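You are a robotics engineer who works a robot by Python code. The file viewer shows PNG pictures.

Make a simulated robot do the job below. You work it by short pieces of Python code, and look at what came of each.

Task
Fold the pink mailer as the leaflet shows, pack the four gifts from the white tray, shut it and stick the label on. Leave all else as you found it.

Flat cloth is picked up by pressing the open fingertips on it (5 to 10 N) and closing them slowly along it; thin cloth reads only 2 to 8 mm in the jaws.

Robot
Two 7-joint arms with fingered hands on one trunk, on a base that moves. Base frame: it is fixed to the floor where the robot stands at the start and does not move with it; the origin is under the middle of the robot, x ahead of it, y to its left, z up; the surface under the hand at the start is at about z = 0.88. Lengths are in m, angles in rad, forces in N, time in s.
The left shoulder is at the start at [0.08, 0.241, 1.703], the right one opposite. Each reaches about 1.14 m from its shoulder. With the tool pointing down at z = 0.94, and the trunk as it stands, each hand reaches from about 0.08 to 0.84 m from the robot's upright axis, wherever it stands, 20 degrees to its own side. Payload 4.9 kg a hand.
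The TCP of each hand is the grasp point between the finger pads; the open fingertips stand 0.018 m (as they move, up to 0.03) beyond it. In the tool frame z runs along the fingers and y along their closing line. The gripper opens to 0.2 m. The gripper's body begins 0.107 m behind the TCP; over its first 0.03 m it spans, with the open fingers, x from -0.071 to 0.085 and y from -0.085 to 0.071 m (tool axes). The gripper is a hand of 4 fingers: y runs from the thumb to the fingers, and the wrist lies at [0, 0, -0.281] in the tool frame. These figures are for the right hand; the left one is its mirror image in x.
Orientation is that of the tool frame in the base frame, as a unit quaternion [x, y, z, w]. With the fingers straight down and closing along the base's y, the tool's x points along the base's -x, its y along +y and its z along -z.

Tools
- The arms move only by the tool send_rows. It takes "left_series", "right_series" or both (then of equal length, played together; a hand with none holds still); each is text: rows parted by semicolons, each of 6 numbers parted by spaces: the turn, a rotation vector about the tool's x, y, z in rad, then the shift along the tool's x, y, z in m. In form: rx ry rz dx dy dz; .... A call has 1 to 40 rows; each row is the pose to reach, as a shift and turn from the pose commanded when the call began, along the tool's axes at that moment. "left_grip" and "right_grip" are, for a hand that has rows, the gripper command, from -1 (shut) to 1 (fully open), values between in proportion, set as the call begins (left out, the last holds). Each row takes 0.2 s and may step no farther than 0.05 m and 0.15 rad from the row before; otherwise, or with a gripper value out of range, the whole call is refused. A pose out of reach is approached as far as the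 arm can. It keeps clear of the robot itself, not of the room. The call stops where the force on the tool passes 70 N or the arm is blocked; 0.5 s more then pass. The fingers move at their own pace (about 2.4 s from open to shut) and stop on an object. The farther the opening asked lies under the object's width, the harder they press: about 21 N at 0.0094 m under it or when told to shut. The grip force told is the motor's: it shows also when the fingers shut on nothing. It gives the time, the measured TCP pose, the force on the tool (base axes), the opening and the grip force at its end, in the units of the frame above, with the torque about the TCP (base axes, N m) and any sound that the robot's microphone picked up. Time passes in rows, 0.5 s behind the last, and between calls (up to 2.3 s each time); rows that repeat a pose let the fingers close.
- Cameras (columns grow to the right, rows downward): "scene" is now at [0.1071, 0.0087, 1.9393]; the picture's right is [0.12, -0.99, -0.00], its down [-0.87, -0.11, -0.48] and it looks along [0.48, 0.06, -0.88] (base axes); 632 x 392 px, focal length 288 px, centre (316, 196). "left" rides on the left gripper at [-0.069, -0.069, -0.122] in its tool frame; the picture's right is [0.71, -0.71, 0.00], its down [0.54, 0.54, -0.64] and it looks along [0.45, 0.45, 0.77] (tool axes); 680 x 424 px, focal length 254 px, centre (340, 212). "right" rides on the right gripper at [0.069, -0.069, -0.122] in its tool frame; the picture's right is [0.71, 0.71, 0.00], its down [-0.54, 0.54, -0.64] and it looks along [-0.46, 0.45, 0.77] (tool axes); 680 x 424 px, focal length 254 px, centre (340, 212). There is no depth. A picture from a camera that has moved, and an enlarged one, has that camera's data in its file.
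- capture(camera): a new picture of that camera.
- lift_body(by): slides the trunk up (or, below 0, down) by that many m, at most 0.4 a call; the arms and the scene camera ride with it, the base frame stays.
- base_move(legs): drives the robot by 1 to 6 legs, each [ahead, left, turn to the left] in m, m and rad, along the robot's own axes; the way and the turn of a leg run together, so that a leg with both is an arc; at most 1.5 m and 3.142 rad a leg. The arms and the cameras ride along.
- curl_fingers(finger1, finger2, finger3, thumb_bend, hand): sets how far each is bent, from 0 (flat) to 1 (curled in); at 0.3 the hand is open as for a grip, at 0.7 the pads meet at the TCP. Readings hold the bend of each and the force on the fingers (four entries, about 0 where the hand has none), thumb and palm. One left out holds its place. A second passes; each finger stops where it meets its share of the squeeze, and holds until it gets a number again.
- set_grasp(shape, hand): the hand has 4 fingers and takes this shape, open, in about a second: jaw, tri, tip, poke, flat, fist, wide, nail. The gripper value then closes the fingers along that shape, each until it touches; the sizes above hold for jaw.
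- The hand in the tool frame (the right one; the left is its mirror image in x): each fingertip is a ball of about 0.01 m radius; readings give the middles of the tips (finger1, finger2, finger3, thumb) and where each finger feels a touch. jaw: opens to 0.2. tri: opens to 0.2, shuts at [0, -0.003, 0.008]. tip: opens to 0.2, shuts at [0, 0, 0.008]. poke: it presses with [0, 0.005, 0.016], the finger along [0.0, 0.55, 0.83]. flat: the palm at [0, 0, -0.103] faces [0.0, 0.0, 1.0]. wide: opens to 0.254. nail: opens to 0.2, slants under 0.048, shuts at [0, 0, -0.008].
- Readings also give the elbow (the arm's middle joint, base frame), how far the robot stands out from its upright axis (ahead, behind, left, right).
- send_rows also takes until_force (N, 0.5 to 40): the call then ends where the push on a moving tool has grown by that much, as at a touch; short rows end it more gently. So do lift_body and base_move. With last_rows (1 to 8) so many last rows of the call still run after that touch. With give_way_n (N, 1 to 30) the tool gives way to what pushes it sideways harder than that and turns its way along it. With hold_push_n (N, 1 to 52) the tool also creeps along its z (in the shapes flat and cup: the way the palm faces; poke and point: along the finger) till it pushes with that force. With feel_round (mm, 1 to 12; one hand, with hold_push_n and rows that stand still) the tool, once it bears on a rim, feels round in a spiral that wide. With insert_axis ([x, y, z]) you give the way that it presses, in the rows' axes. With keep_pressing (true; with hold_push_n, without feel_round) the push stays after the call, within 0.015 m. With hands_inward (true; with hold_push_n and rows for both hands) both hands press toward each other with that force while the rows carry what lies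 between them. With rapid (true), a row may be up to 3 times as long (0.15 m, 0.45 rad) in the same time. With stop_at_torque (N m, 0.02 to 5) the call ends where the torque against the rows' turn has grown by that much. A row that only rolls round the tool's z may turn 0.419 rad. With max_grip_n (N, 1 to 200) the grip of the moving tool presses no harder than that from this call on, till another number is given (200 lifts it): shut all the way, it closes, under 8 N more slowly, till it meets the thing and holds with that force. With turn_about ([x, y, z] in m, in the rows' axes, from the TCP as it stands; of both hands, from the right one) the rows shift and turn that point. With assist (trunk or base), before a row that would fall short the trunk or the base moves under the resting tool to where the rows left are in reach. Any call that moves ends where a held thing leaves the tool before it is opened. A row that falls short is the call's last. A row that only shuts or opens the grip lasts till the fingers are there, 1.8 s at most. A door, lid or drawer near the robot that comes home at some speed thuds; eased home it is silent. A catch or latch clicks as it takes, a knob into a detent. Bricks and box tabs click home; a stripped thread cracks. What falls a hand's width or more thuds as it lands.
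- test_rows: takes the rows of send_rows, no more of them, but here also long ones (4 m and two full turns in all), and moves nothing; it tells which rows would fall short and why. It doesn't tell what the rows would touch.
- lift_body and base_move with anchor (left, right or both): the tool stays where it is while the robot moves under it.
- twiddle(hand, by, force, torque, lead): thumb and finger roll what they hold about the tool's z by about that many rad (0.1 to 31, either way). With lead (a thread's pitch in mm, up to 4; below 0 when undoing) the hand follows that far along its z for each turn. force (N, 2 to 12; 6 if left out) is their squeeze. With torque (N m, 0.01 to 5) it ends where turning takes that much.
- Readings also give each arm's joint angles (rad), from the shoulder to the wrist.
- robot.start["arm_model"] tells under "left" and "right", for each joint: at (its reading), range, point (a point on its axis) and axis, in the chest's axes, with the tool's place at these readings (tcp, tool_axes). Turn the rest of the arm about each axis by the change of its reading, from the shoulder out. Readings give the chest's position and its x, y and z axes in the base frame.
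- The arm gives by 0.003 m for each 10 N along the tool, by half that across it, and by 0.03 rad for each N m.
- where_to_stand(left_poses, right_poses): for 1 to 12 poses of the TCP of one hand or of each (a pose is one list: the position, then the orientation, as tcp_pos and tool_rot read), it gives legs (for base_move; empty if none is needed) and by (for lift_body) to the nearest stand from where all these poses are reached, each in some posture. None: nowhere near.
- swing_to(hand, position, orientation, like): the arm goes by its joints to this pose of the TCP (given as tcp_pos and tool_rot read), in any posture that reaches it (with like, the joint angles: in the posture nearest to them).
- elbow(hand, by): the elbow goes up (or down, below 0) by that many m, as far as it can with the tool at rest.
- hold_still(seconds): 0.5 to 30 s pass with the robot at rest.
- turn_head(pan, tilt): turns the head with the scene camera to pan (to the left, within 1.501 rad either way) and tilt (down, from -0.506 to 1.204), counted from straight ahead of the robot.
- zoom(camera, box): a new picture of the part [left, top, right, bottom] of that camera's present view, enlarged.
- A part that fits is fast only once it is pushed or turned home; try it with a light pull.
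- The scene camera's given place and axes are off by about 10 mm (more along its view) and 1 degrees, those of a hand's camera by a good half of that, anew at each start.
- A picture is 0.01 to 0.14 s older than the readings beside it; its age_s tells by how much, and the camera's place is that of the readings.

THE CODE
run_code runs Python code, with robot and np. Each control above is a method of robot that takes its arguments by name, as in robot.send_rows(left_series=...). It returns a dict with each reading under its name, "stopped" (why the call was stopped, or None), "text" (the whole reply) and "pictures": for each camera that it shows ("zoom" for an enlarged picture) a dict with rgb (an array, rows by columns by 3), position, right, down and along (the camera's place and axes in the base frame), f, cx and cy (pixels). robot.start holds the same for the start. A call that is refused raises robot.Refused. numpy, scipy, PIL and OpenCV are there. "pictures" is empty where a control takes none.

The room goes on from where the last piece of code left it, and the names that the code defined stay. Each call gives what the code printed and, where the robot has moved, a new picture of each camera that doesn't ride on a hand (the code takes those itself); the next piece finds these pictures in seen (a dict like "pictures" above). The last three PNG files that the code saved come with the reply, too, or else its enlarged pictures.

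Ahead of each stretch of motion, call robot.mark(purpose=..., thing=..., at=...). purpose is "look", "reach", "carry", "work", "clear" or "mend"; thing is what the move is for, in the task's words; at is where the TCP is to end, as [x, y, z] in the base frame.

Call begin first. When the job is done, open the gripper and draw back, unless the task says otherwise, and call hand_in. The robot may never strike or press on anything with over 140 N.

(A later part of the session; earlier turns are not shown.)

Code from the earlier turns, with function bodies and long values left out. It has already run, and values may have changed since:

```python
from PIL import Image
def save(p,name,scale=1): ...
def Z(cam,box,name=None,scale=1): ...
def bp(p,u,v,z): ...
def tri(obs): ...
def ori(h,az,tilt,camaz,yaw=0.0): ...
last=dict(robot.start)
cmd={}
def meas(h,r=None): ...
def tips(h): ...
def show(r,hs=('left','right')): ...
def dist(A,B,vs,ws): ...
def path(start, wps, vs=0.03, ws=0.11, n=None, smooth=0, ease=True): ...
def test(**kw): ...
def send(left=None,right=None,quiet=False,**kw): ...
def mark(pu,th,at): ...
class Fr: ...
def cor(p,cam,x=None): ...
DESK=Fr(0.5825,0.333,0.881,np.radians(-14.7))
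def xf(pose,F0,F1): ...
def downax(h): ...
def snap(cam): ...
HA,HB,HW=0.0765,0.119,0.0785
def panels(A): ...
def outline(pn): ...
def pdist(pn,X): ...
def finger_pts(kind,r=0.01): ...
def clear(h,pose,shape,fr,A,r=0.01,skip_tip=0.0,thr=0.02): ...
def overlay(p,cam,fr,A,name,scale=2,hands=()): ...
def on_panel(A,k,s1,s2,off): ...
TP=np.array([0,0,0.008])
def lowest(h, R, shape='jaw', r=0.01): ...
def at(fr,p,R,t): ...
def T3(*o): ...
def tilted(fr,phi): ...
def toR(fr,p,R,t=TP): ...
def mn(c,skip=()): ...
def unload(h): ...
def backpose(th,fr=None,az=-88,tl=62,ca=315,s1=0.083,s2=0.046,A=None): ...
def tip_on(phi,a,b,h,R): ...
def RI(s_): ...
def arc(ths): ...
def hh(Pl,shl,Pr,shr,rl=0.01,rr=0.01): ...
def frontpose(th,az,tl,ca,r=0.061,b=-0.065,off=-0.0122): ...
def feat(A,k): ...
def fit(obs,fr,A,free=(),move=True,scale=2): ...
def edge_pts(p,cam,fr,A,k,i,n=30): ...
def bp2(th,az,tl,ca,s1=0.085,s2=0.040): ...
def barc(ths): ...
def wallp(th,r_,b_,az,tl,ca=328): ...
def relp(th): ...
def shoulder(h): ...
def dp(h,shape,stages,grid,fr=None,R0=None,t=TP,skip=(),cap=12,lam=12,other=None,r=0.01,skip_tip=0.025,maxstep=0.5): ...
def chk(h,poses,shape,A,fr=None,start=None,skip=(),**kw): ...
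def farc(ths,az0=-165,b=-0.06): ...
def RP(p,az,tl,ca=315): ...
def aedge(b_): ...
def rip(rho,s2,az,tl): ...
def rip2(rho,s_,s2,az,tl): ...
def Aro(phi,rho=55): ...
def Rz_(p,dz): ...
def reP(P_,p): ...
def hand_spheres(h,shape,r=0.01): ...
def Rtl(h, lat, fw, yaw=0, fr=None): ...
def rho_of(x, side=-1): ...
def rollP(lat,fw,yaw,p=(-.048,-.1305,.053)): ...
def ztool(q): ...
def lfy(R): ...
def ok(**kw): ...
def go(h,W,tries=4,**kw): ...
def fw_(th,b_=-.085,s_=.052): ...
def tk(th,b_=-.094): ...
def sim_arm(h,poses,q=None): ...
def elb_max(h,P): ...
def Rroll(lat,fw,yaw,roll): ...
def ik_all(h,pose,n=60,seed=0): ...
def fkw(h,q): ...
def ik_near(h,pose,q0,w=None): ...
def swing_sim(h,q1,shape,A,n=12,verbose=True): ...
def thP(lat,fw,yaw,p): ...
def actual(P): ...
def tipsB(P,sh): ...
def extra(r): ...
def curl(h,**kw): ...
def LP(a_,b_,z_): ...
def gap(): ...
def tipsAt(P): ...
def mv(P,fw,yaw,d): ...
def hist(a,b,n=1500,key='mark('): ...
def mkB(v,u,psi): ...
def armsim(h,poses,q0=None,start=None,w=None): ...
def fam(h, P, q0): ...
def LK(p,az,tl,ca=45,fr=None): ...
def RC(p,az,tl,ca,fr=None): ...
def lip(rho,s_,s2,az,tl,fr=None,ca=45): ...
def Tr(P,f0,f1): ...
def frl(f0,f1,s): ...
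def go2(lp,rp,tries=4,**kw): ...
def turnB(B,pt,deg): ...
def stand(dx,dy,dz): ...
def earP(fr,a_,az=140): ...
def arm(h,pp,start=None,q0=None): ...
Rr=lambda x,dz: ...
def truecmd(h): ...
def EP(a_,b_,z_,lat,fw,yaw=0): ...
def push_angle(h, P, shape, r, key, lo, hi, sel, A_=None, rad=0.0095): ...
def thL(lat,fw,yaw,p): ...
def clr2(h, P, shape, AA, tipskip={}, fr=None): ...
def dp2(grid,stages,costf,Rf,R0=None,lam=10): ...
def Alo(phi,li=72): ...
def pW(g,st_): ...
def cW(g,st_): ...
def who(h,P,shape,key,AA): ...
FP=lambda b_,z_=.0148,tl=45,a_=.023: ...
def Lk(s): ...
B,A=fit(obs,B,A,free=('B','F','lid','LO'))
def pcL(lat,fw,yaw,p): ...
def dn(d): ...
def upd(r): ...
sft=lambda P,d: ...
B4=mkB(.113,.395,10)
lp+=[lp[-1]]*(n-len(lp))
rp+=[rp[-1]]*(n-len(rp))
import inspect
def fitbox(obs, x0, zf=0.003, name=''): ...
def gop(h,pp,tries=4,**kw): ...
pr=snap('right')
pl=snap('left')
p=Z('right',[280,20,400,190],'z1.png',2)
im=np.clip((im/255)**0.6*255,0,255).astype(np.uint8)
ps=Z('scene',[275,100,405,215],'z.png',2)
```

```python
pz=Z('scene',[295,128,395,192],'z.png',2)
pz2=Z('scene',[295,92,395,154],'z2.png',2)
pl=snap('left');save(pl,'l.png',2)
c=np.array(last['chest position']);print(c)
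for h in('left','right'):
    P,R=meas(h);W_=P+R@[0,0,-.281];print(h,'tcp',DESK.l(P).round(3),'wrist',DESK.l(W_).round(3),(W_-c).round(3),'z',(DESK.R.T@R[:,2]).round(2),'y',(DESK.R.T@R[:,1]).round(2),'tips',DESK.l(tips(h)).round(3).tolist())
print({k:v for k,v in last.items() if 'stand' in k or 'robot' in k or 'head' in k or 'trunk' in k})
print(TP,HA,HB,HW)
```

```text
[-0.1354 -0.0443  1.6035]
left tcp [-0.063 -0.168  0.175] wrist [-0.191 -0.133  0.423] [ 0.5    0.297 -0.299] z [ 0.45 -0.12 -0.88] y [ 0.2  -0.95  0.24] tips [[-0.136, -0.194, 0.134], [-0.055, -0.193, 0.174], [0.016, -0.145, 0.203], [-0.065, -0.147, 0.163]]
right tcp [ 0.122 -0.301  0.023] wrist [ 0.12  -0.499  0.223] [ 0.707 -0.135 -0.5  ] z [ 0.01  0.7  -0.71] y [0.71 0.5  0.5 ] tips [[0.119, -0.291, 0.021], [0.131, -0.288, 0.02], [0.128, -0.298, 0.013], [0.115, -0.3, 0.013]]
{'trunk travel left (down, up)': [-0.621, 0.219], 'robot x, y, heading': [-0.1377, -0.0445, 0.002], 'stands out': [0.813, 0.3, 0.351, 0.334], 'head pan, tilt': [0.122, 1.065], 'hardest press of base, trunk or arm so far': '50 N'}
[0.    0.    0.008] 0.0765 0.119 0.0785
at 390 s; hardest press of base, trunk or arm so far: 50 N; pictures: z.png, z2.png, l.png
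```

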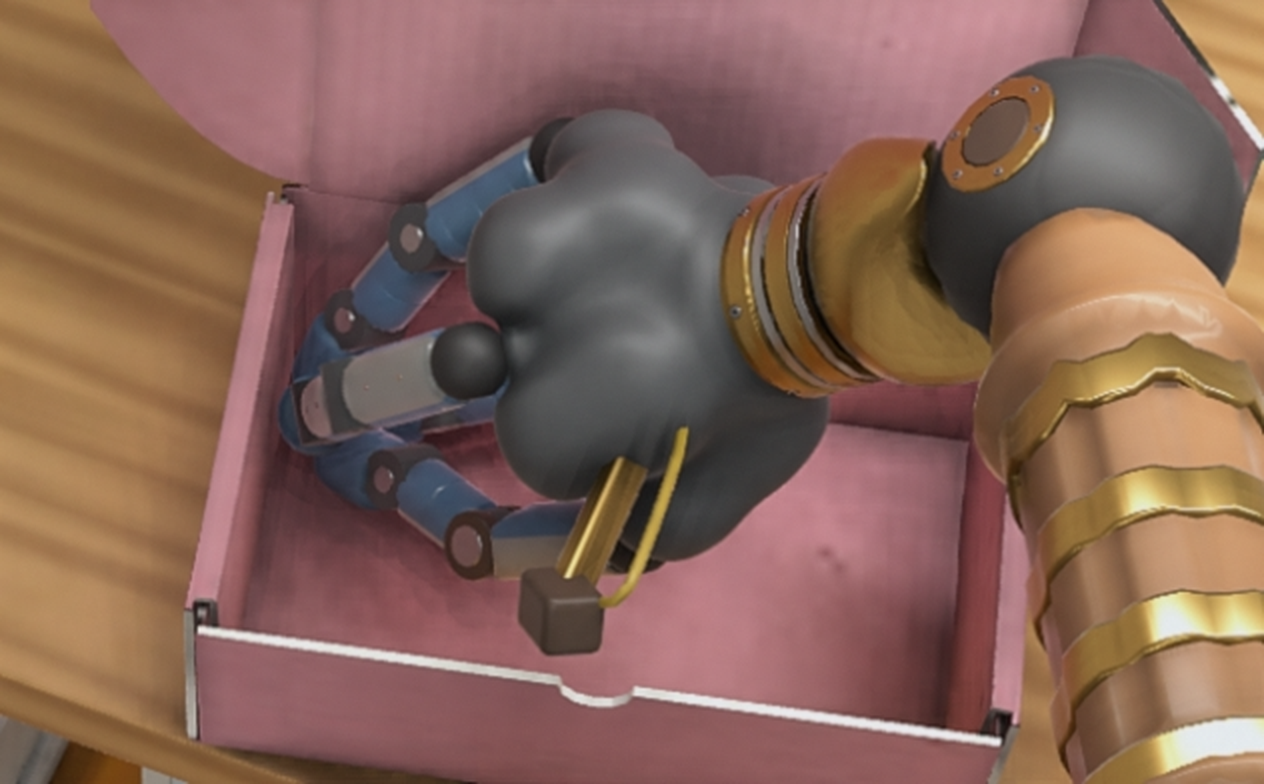

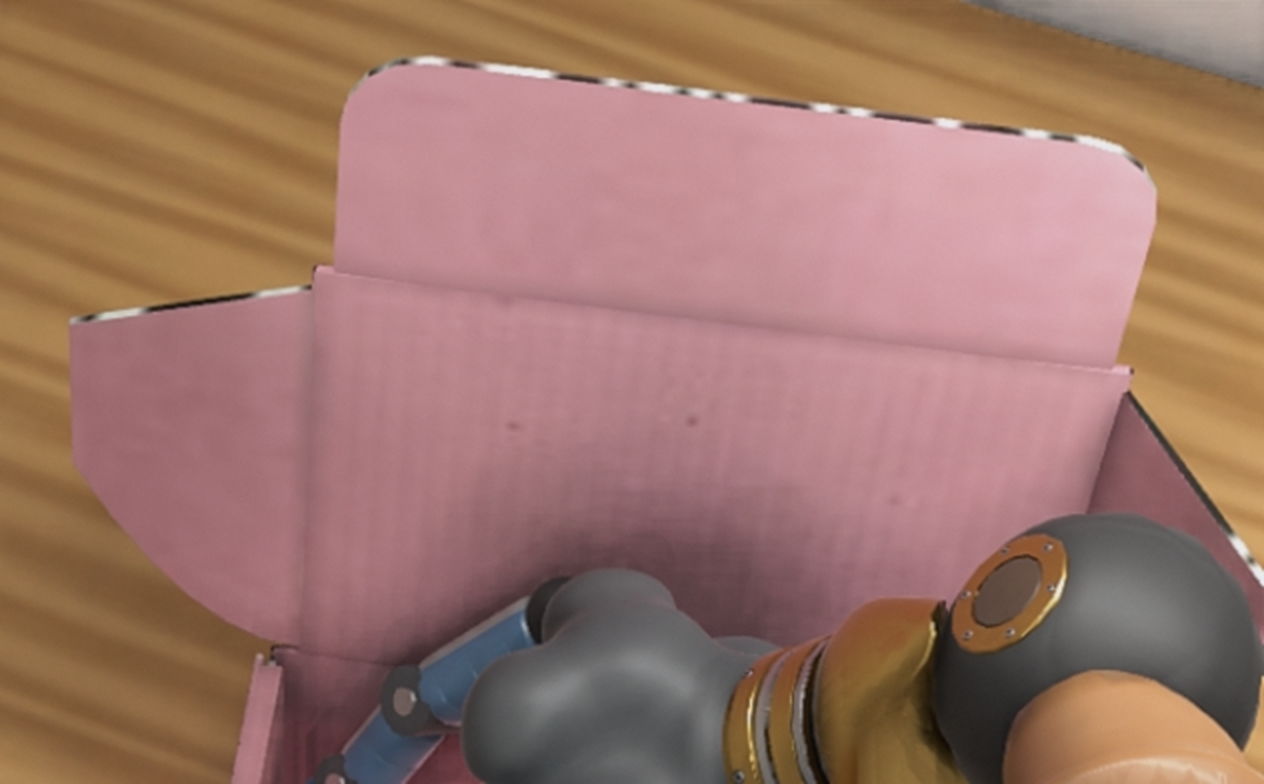

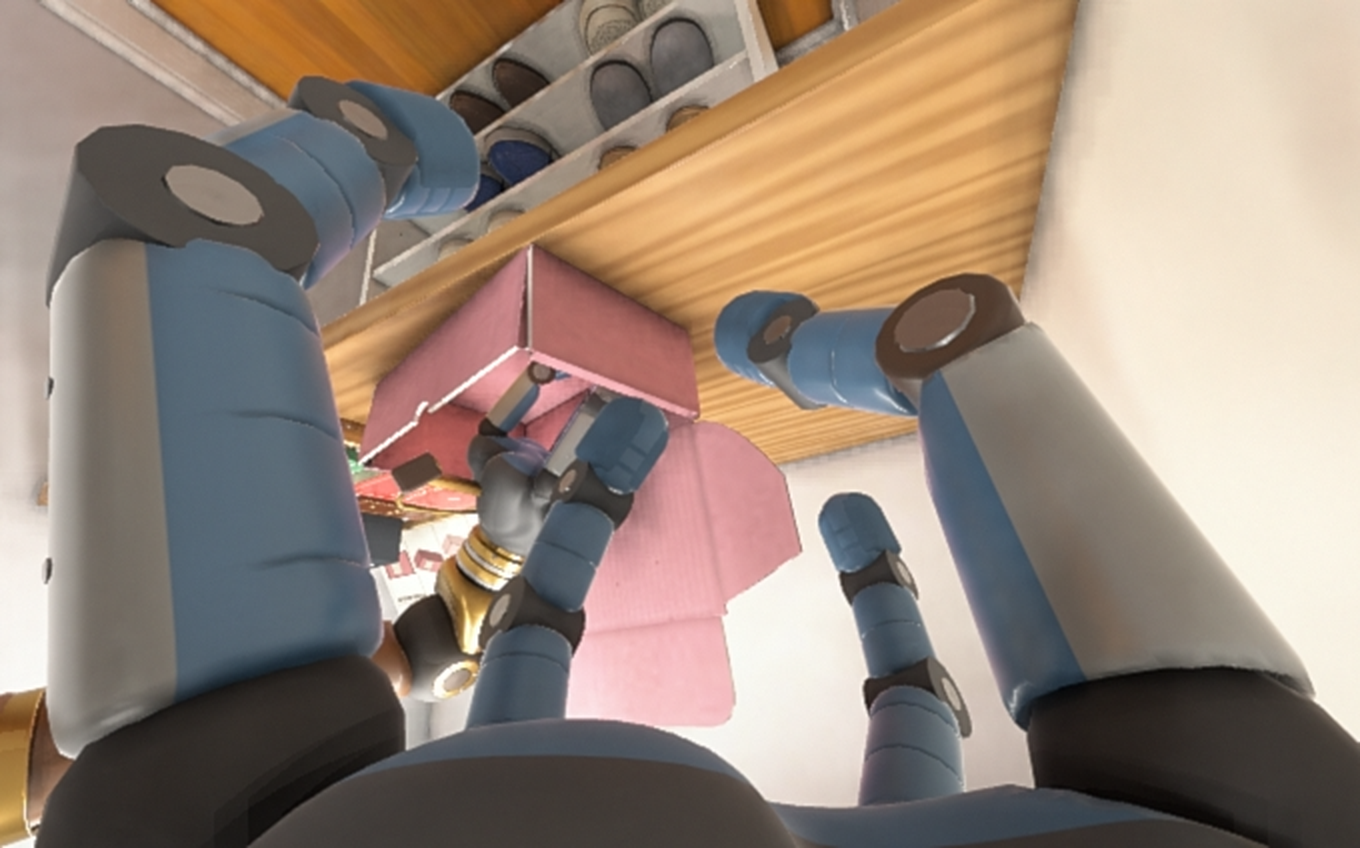

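```python
B,A=fit([(pz,'scene',{('F',2):(199,629),('F',1):(1001,742),('base',3):(194,738)}),(pz2,'scene',{('lid',2):(315,267),('lid',1):(1133,368),('DL',5):(70,319),('DL',4):(73,462)}),
 (pl,'left',{('F',2):(522,348),('F',1):(362,463),('base',3):(531,245),('base',2):(690,331),('base',0):(375,389),('lid',2):(727,613),('DL',5):(802,551),('DL',4):(785,470)})],B4,A,free=('F','B','lid','DL'))
def T3B(*o):
    X,e=tri([(cor(p,c),u/2,v/2) for p,c,u,v in o]);return B.l(X).round(4),np.round(e,4)
for nm,a_,b_ in [('F tl',(pz,199,629),(522,348)),('F tr',(pz,1001,742),(362,463)),('LO fb',(pz,191,738),(531,245)),('LO ft',(pz,187,610),(531,349)),('LO bt',(pz,272,193),(699,417)),('lid tl',(pz2,315,267),(727,613)),('DL5',(pz2,70,319),(802,551)),('DL4',(pz2,73,462),(785,470))]:
    print(nm,T3B((a_[0],'scene',a_[1],a_[2]),(pl,'left',*b_)))
q=cor(pz,'scene')
for nm,uv,h_ in [('LI top in front',(218,600),.081),('RI top in front',(990,708),.081),('LI top in back',(293,204),.081),('RO top front',(1018,727),.081),('LO top front',(187,610),.081),('RI bottom back',(968,440),.0015),('RI bottom',(947,724),.0015),('LI bottom',(243,620),.0015),('B top left',(286,185),.0785),('B bottom',(830,425),.0015)]:
    print(nm,B.l(bp(q,uv[0]/2,uv[1]/2,B.o[2]+h_)).round(4))
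overlay(pl,'left',B,A,'o.png');overlay(Z('scene',[275,90,405,205]),'scene',B,A,'o2.png')
```

```text
fit [ 0.1027 -0.3929  0.0015] yaw 13.1 {'F': 84.8, 'B': 91.9, 'lid': -9.4, 'DL': -2.8} rms 1.40
F tl (array([-0.0813,  0.1175,  0.0751]), array([0.0018, 0.0018]))
F tr (array([-0.0805, -0.1186,  0.0743]), array([0.0015, 0.0015]))
LO fb (array([-7.730e-02,  1.213e-01,  1.000e-04]), array([0.0007, 0.0007]))
LO ft (array([-0.0774,  0.1217,  0.0769]), array([0.0011, 0.0011]))
LO bt (array([0.0769, 0.1218, 0.0797]), array([0.0011, 0.0011]))
lid tl (array([0.0943, 0.111 , 0.226 ]), array([0.0008, 0.0008]))
DL5 (array([0.0933, 0.1795, 0.1947]), array([0.0006, 0.0006]))
DL4 (array([0.0905, 0.1801, 0.1388]), array([0.0006, 0.0006]))
LI top in front [-0.0762  0.1126  0.081 ]
RI top in front [-0.0755 -0.1138  0.081 ]
LI top in back [0.0715 0.1138 0.081 ]
RO top front [-0.0805 -0.1222  0.081 ]
LO top front [-0.0811  0.121   0.081 ]
RI bottom back [ 0.0746 -0.1119  0.0015]
RI bottom [-0.0346 -0.1126  0.0015]
LI bottom [-0.0334  0.1121  0.0015]
B top left [0.0805 0.1175 0.0785]
B bottom [ 0.073  -0.0665  0.0015]
at 390 s; hardest press of base, trunk or arm so far: 50 N; pictures: o.png, o2.png
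```

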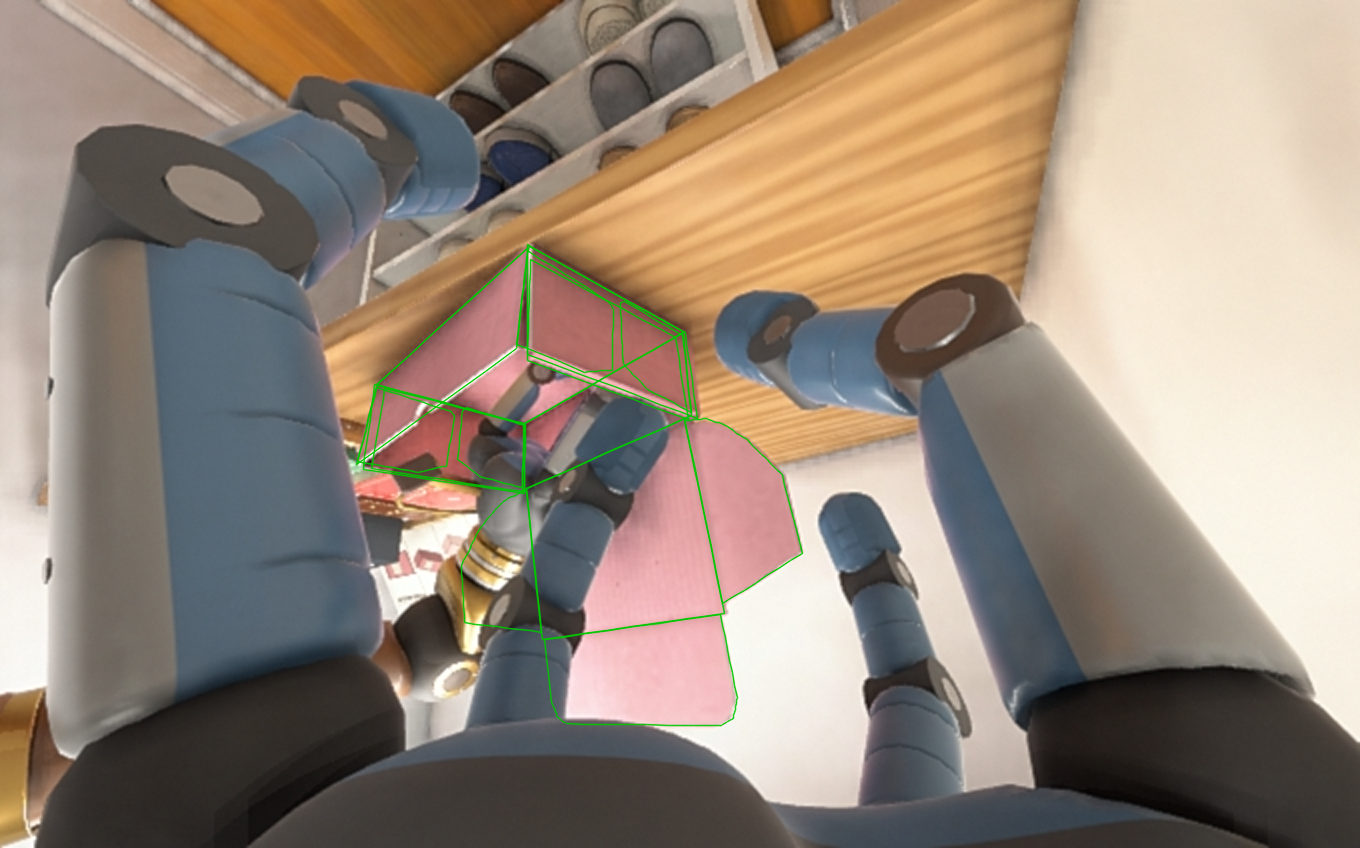

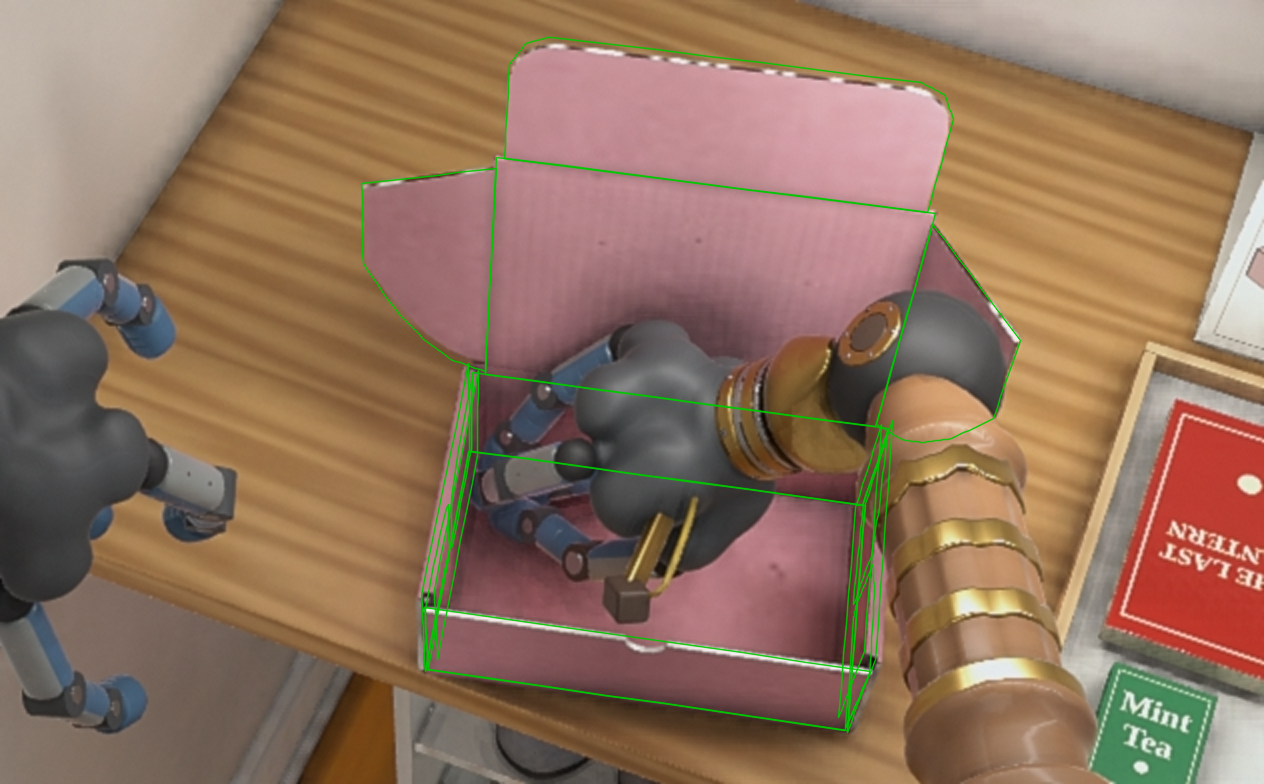

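```python
A.update(B=88.5,lid=-5,DL=0,F=86,LO=90)
print(last['left_fingertips'],last['left_bend'])
B5=Fr(*B.w(0.012,0,0),B.yaw)
TF3=np.array(last['left_fingertips'][2]);SHL=(0.087,0.022,0.087,0.022)
def dl_pose(D,s,az,tl,camB,gap=0.0115,rho=0.055,fr=None,AA=None):
    fr=fr or B5;AA=dict(AA or A);AA['DL']=D;o,e,d2,_,n=panels(AA)['DL']
    p_=o+rho*e+s*d2-gap*n
    return toR(fr,p_,ori('left',az,tl,camB,fr.yaw),TF3)
R_=meas('left')[1];print('now x',(B.R.T@R_[:,0]).round(2),'z',(B.R.T@R_[:,2]).round(2))
for cb in(-45,45,135,-135):print(cb,(B.R.T@ori('left',90,0,cb,B.yaw)[:,0]).round(2))
print((B.R.T@ori('left',90,30,135,B.yaw)[:,2]).round(2),(B.R.T@meas('right')[1][:,2]).round(2),(B.R.T@RC((0,0,0),-100,45,-90)[1][:,2]).round(2))
```

```text
[[-0.0873, 0.0002, 0.0072], [-0.0002, 0.0251, 0.0082], [0.0869, 0.0005, 0.0085], [-0.0003, -0.0235, 0.0073]] [0.39, 0.64, 0.39, 0.65]
now x [0.91 0.08 0.4 ] z [ 0.41 -0.22 -0.88]
-45 [-1.  0.  0.]
45 [-0. -1.  0.]
135 [ 1. -0.  0.]
-135 [-0.  1.  0.]
[-0.   -0.5  -0.87] [ 0.17  0.68 -0.71] [ 0.12  0.7  -0.71]
at 390 s; hardest press of base, trunk or arm so far: 50 N; pictures: none, as the robot has not moved
```

```python
Rh=RC((0.0,-0.025,0.0115),-100,24,-90,B5)
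print('right hold',clr2('right',Rh,'jaw',dict(A,DL=178),fr=B5))
KD=[(-3,.062,95,30,135),(20,.062,95,30,135),(45,.064,98,30,135),(70,.070,105,29,135),(95,.078,115,28,135),(120,.085,128,26,135),(145,.09,143,24,135),(165,.09,152,23,135),(178,.09,155,23,135)]
for D,s,az,tl,cb in KD:
    P=dl_pose(D,s,az,tl,cb);W_=DESK.l(P[0]+P[1]@[0,0,-.281])
    print(D,B5.l(P[0]).round(3),'wrist',W_.round(3),clr2('left',P,SHL,dict(A,DL=D),fr=B5),'hh',hh(P,SHL,Rh,'jaw'))
```

```text
right hold {'base': -1, 'F': 21, 'FR': 21, 'BR': 10, 'DR': 17, 'RO': 9, 'RI': 4, 'desk': 1}
-3 [0.013 0.168 0.141] wrist [ 0.045 -0.09   0.386] {'DL': -2, 'lwall': 45} hh 142
20 [-0.01   0.169  0.144] wrist [ 0.023 -0.094  0.388] {'DL': -1, 'lwall': 49} hh 140
45 [-0.032  0.16   0.146] wrist [-0.003 -0.11   0.391] {'DL': -1} hh 130
70 [-0.048  0.141  0.149] wrist [-0.029 -0.143  0.396] {'DL': -1} hh 114
95 [-0.055  0.117  0.152] wrist [-0.047 -0.185  0.401] {'DL': -1} hh 93
120 [-0.051  0.092  0.152] wrist [-0.052 -0.235  0.406] {'DL': -1} hh 68
145 [-0.037  0.07   0.151] wrist [-0.042 -0.284  0.409] {'DL': -1} hh 45
165 [-0.021  0.059  0.148] wrist [-0.025 -0.309  0.408] {'lid': 13, 'DL': -1} hh 28
178 [-0.009  0.055  0.146] wrist [-0.014 -0.316  0.406] {'F': 18, 'lid': 1, 'DL': -1, 'T': 22} hh 19
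at 390 s; hardest press of base, trunk or arm so far: 50 N; pictures: none, as the robot has not moved
```

```python
mark('reach','left dust flap',meas('left')[0]+np.array([0.092,-0.024,0]))
r=upd(robot.base_move(legs=[[0.092,-0.024,0]],anchor='right'))
cmd['left']=meas('left');cmd['right']=truecmd('right');show(r);print(last['robot x, y, heading'],last['chest position'])
overlay(Z('scene',[270,105,410,235]),'scene',B,A,'o2.png')
```

```text
t 392.7 stopped: None
  | hardest press of base, trunk or arm so far: 50 N
  | stops so far: 3
  left tcp [0.5675, 0.1627, 1.0563] F [0.3, 1.0, -0.2] M [-0.01, 0.03, 0.01] w 0.0751 ff [0.0, 0.0, 0.0, 0.0, 0.0, 0.0] q [-0.37, -0.009, 0.492, 2.047, 0.293, -1.634, -1.611] elb [0.0679, 0.1831, 1.1557] dcmd [0. 0. 0.]
  right tcp [0.6209, 0.01, 0.9052] F [1.9, 0.2, 5.3] M [0.01, -0.04, -0.03] w 0.0 ff [0.0, 0.1, 0.1, 0.1, 0.0, 0.0] q [-0.302, 0.229, 0.091, 1.271, 0.717, -1.176, -0.483] elb [0.1678, -0.2701, 1.1761] dcmd [-1.  -0.7  0.3]
[-0.0529, -0.0685, 0.007] [-0.0444, -0.0662, 1.6038]
at 393 s; hardest press of base, trunk or arm so far: 50 N; pictures: scene, o2.png
```

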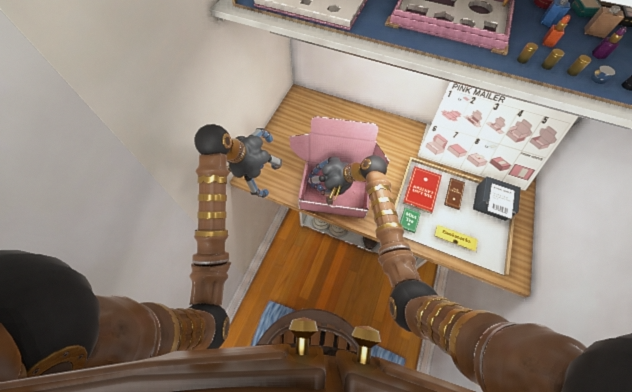

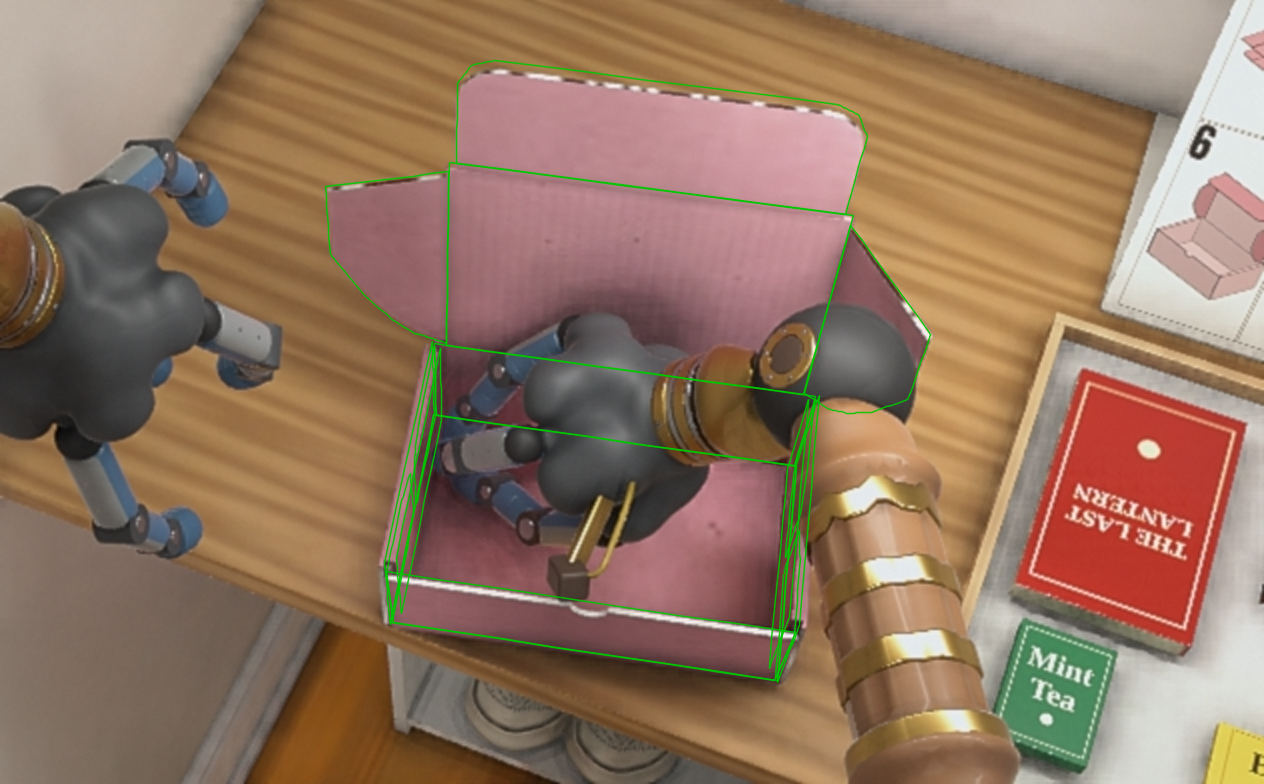

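```python
B=Fr(*B.w(-0.002,0,0),B.yaw);B5=Fr(*B.w(0.014,0,0),B.yaw)
Rh=RC((0.0,-0.022,0.016),-100,20,-90,B5)
c=cmd['right'];ea=B.R[:,0];eb=B.R[:,1];ez=np.array([0,0,1.])
R1=(c[0]+0.015*ea,c[1]);R2=(R1[0]+0.010*ez-0.004*eb,c[1])
R3=RC((0.008,0.035,0.024),-100,32,-90,B5)
rp=path(c,[R1],vs=.008,ease=False)+path(R1,[R2,R3,Rh],vs=.018,ws=.08,smooth=1)
def L3(p_,az,tl,cb=135,fr=None):
    fr=fr or B5;return toR(fr,p_,ori('left',az,tl,cb,fr.yaw),TF3)
print(B5.l(tips('left')).round(3))
P0=dl_pose(-3,.062,95,30,135,gap=0.016)
lp=path(cmd['left'],[L3((0.085,0.215,0.185),110,17),L3((0.113,0.198,0.165),98,21),P0],vs=.018,ws=.08,smooth=1)
n=max(len(lp),len(rp));lp=[cmd['left']]*(n-len(lp))+lp;rp=rp+[rp[-1]]*(n-len(rp))
for a_,b_ in zip(lp,rp):print(clr2('left',a_,SHL,A,fr=B5),clr2('right',b_,'jaw',A,fr=B5),hh(a_,SHL,b_,'jaw'))
sw=[dl_pose(*k) for k in KD]
q=arm('left',lp+sw);arm('right',rp)
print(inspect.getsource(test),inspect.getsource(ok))
```

```text
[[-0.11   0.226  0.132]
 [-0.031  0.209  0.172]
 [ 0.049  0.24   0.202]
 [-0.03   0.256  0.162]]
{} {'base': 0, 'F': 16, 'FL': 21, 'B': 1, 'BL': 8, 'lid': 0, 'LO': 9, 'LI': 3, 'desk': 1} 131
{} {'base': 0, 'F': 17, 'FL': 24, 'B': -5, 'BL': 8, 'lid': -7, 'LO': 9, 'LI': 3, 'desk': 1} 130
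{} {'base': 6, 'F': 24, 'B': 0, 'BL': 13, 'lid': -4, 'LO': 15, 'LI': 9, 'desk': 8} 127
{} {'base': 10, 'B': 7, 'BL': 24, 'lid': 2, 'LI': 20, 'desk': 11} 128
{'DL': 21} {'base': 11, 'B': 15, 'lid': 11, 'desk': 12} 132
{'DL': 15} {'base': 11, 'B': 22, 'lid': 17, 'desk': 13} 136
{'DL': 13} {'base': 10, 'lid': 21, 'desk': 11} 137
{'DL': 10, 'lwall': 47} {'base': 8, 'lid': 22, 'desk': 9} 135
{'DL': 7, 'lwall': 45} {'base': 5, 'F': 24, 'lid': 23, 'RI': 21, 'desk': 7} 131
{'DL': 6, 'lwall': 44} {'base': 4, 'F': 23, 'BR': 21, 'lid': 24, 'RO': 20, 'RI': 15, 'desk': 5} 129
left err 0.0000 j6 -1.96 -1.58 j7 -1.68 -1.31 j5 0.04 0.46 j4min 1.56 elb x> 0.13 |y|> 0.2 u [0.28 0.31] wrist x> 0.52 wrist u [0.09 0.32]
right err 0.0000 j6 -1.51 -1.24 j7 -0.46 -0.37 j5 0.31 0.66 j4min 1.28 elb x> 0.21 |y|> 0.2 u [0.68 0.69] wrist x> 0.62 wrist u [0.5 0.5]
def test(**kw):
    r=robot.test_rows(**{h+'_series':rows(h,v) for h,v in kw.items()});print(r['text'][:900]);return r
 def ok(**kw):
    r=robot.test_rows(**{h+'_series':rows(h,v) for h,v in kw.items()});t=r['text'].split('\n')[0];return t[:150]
at 393 s; hardest press of base, trunk or arm so far: 50 N; pictures: none, as the robot has not moved
```

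```python
print([j['range'] for j in robot.start['arm_model']['left']['joints']] if 'joints' in robot.start['arm_model']['left'] else robot.start['arm_model']['left'].keys())
KD=[(-3,.060,118,33,135,.0165),(20,.060,118,33,135,.015),(45,.064,118,32,135,.013),(70,.070,120,30,135),(95,.078,125,28,135),(120,.085,133,26,135),(145,.09,145,24,135),(165,.09,152,23,135),(178,.09,155,23,135)]
P0=dl_pose(-3,.060,118,33,135,gap=0.022)
lp=path(cmd['left'],[L3((0.088,0.215,0.18),135,26),L3((0.118,0.198,0.160),124,28),P0],vs=.016,ws=.08,smooth=1)
n=max(len(lp),len(rp));lp=[cmd['left']]*(n-len(lp))+lp;rp=rp+[rp[-1]]*(n-len(rp))
for a_,b_ in zip(lp,rp):print(clr2('left',a_,SHL,A,fr=B5),hh(a_,SHL,b_,'jaw'))
sw=[dl_pose(*k) for k in KD]
for k,P in zip(KD,sw):
    S=hand_spheres('left',SHL);Y=B5.l(P[0]+S[:,:3]@P[1].T);d=pdist(panels(dict(A,DL=k[0]))['DL'],Y)-S[:,3];i=d.argmin()
    print(k[0],clr2('left',P,SHL,dict(A,DL=k[0]),fr=B5),i//19,i%19,hh(P,SHL,Rh,'jaw'))
q=arm('left',lp+sw);print(ok(left=lp,right=rp))
```

```text
dict_keys(['at', 'range', 'point', 'axis', 'slides', 'tcp', 'tool_axes'])
{} 128
{} 121
{} 112
{'DL': 21} 110
{'DL': 18} 114
{'DL': 18} 120
{'DL': 17} 123
{'DL': 12} 123
{'DL': 6} 121
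{'DL': 2, 'LO': 23} 121
-3 {'DL': -5, 'LO': 23} 2 12 121
20 {'DL': 2} 2 12 122
45 {'DL': 1} 2 18 113
70 {'DL': -1} 2 18 98
95 {'DL': -1} 2 18 79
120 {'DL': -1} 2 18 56
145 {'DL': -1} 2 18 31
165 {'lid': 13, 'DL': -1} 2 18 12
178 {'F': 18, 'lid': 1, 'DL': -1, 'T': 22} 2 18 6
left err 0.0000 j6 -1.71 -1.58 j7 -1.7 -1.31 j5 0.04 0.49 j4min 1.67 elb x> 0.12 |y|> 0.2 u [0.28 0.31] wrist x> 0.51 wrist u [0.1  0.32]
every row is in reach
at 393 s; hardest press of base, trunk or arm so far: 50 N; pictures: scene
```

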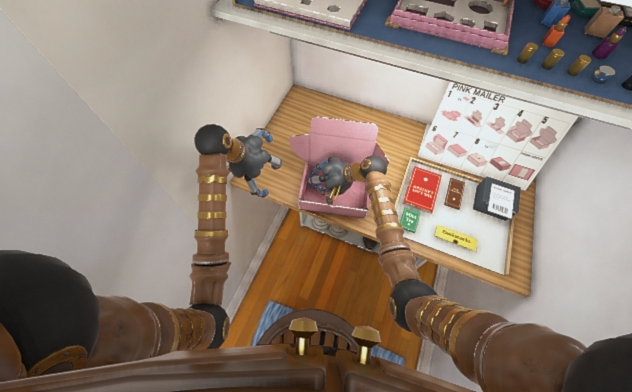

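```python
Rh=RC((0.0,-0.028,0.015),-100,21,-90,B5)
KD[-3:]=[(145,.09,137,26,135),(165,.09,141,27,135),(178,.092,143,27,135)]
for k in KD[-3:]:P=dl_pose(*k);print(k[0],clr2('left',P,SHL,dict(A,DL=k[0]),fr=B5),hh(P,SHL,Rh,'jaw'))
print(clr2('right',Rh,'jaw',A,fr=B5))
rp=path(c,[R1],vs=.008,ease=False)+path(R1,[R2,R3,Rh],vs=.018,ws=.08,smooth=1)
P0=dl_pose(-3,.060,118,33,135,gap=0.025)
lp=path(cmd['left'],[L3((0.088,0.215,0.18),135,26),L3((0.120,0.198,0.160),124,28),P0],vs=.016,ws=.08,smooth=1)
mark('reach','left dust flap',P0[0])
go2(lp,rp)
r=send(right=[cmd['right']]*7,hold_push_n=24,insert_axis=downax('right'),keep_pressing=True)
cmd['right']=truecmd('right')
ps=Z('scene',[270,105,410,235]);overlay(ps,'scene',B5,A,'o2.png');pl=snap('left');overlay(pl,'left',B5,A,'o.png')
```

```text
145 {'DL': -1} 42
165 {'F': 23, 'lid': 13, 'DL': -1} 27
178 {'F': 18, 'lid': 1, 'DL': -1, 'T': 22} 18
{'base': 3, 'F': 22, 'FR': 24, 'BR': 14, 'lid': 24, 'DR': 20, 'RO': 13, 'RI': 7, 'desk': 4}
t 395.9 stopped: None
  | left joints allow a turn about the tool's z of: [1.222, -6.109]
  | right joints allow a turn about the tool's z of: [3.491, -2.618]
  | hardest press of base, trunk or arm so far: 50 N
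  | stops so far: 3
  left tcp [0.6246, 0.0876, 1.0023] F [0.2, 0.8, -0.2] M [-0.01, 0.0, -0.02] w 0.0751 ff [0.1, 0.0, 0.0, 0.1, 0.0, 0.1] q [-0.34, 0.192, 0.51, 1.669, 0.459, -1.646, -1.691] elb [0.1509, 0.152, 1.1706] dcmd [-1.2 -0.4  0.9]
  right tcp [0.5949, -0.0951, 0.9075] F [-0.4, 0.2, -0.3] M [0.02, 0.0, -0.01] w 0.0 ff [0.0, 0.0, 0.0, 0.0, 0.0, 0.1] q [-0.232, 0.22, 0.038, 1.44, 0.333, -1.513, -0.38] elb [0.1662, -0.2781, 1.1776] dcmd [ 0.8  2.7 -0. ]
t 397.5 stopped: None
  | right joints allow a turn about the tool's z of: [3.491, -2.618]
  | hardest press of base, trunk or arm so far: 50 N
  | stops so far: 3
  right tcp [0.5961, -0.0966, 0.9054] F [-6.2, -1.4, 24.6] M [-0.11, 0.22, -0.03] w 0.0 ff [0.1, 0.0, 0.0, 0.1, 0.0, 0.0] q [-0.23, 0.227, 0.038, 1.421, 0.333, -1.504, -0.384] elb [0.1689, -0.2762, 1.1768] dcmd [0. 0. 0.]
at 398 s; hardest press of base, trunk or arm so far: 50 N; pictures: scene, o2.png, o.png
```

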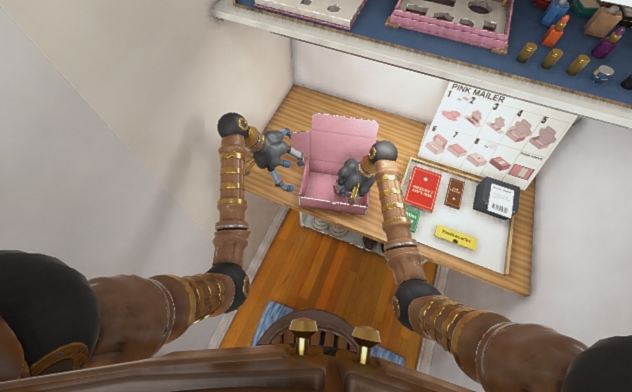

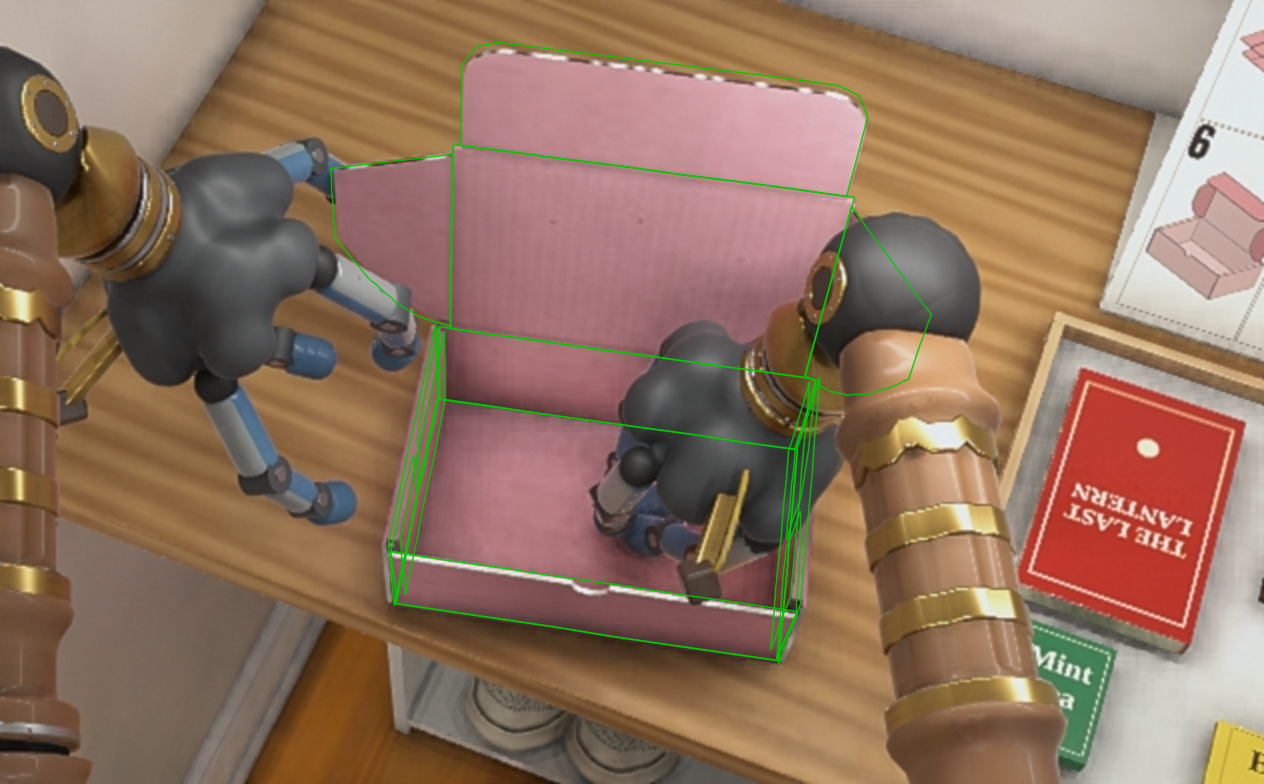

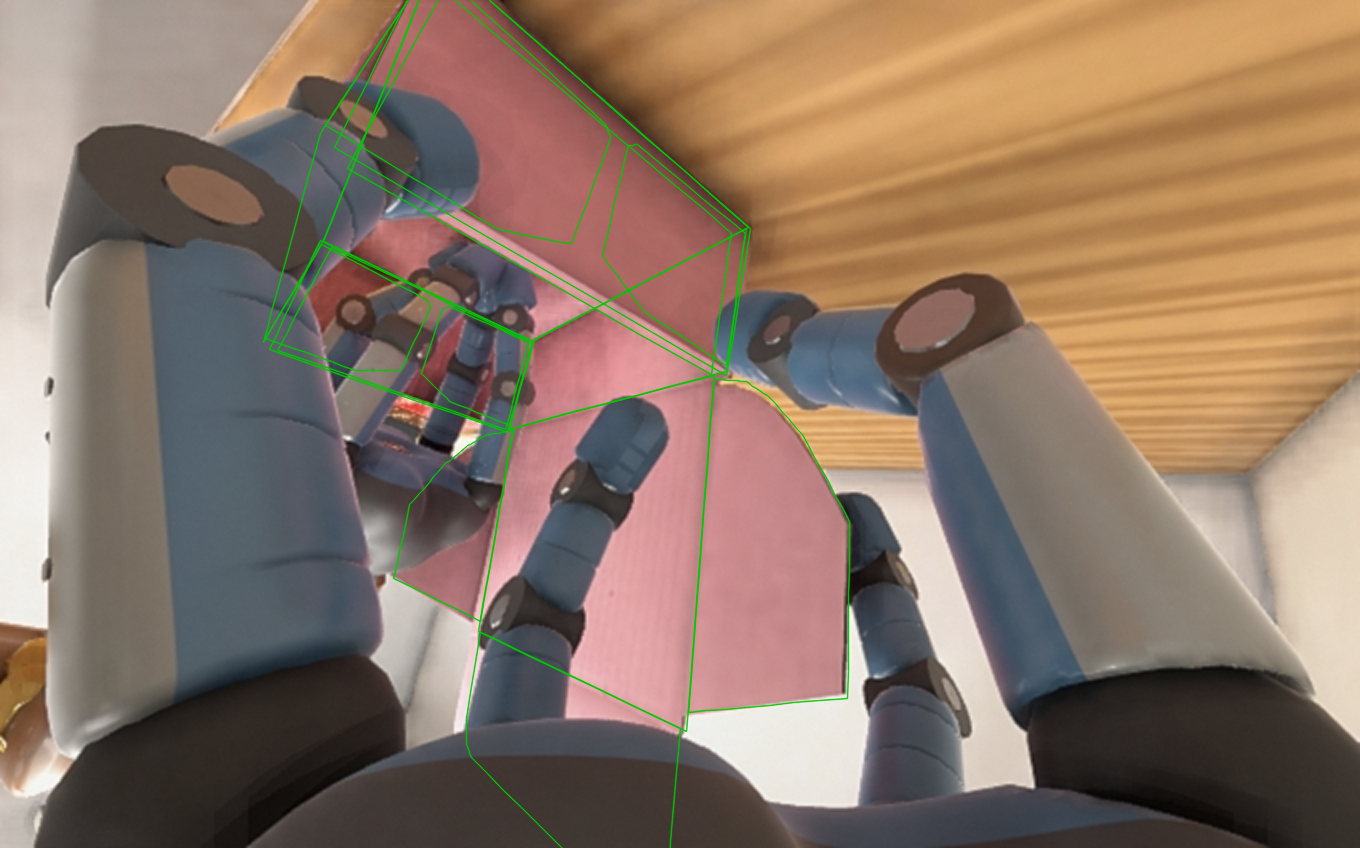

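```python
B=B5
sw=[dl_pose(*k) for k in KD]
mark('work','left dust flap',sw[-1][0])
r=gop('left',path(cmd['left'],sw[1:5],vs=.011,ws=.08,smooth=1))
ps=Z('scene',[270,105,410,235]);overlay(ps,'scene',B,dict(A,DL=95),'o2.png');pl=snap('left');overlay(pl,'left',B,dict(A,DL=95),'o.png')
```

```text
t 400.4 stopped: None
  | left joints allow a turn about the tool's z of: [1.396, -4.363]
  | hardest press of base, trunk or arm so far: 50 N
  | stops so far: 3
  left tcp [0.5415, 0.0447, 1.0294] F [0.8, 2.3, -1.2] M [-0.05, 0.06, 0.23] w 0.0751 ff [0.0, 0.1, 2.7, 0.1, 0.1, 0.1] q [-0.452, 0.005, 0.401, 1.965, 0.384, -1.66, -1.449] elb [0.0725, 0.1706, 1.1576] dcmd [-2.1  1.1  1.4]
  right tcp [0.5961, -0.0967, 0.9054] F [-5.4, -2.0, 24.2] M [-0.07, 0.17, -0.02] w 0.0 ff [0.0, 0.0, 0.0, 0.1, 0.0, 0.0] q [-0.23, 0.227, 0.038, 1.421, 0.333, -1.504, -0.386] elb [0.1689, -0.2762, 1.1768] dcmd [ 1.1 -0.6  9.3]
at 402 s; hardest press of base, trunk or arm so far: 50 N; pictures: scene, o2.png, o.png
```

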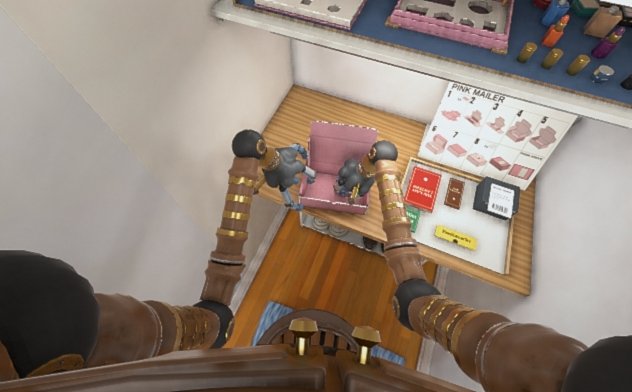

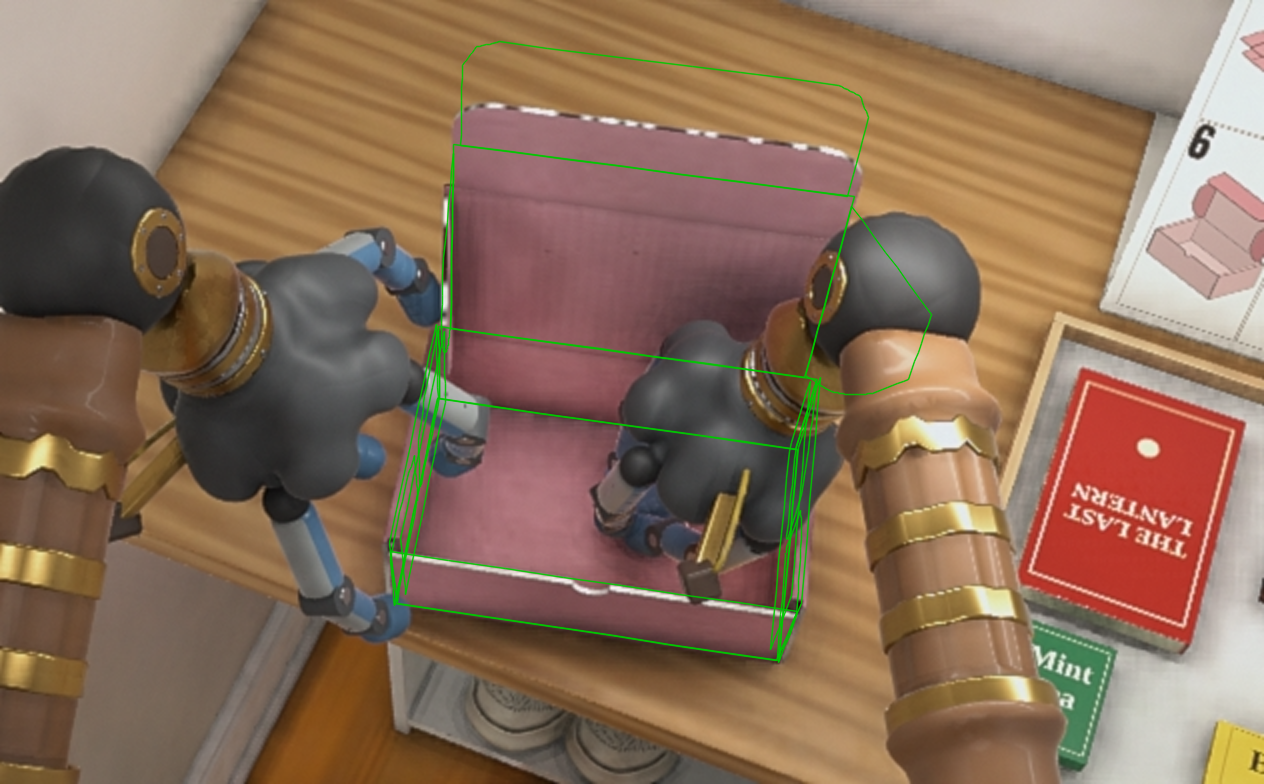

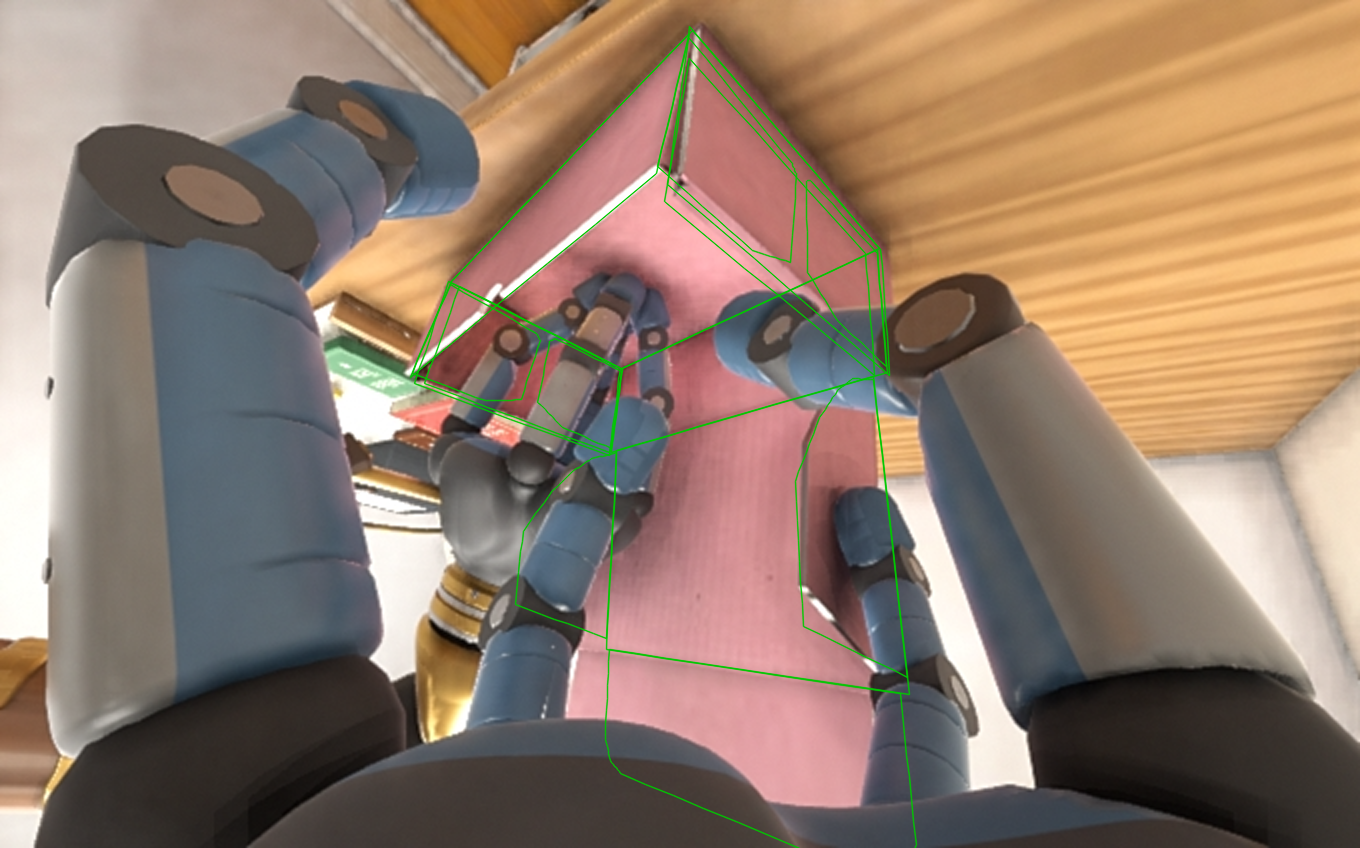

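```python
pz=Z('scene',[300,115,390,195],'z.png',2);save(pl,'l.png',2);pr=snap('right');save(pr,'r.png',2)
```

```text
at 403 s; hardest press of base, trunk or arm so far: 50 N; pictures: z.png, l.png, r.png
```

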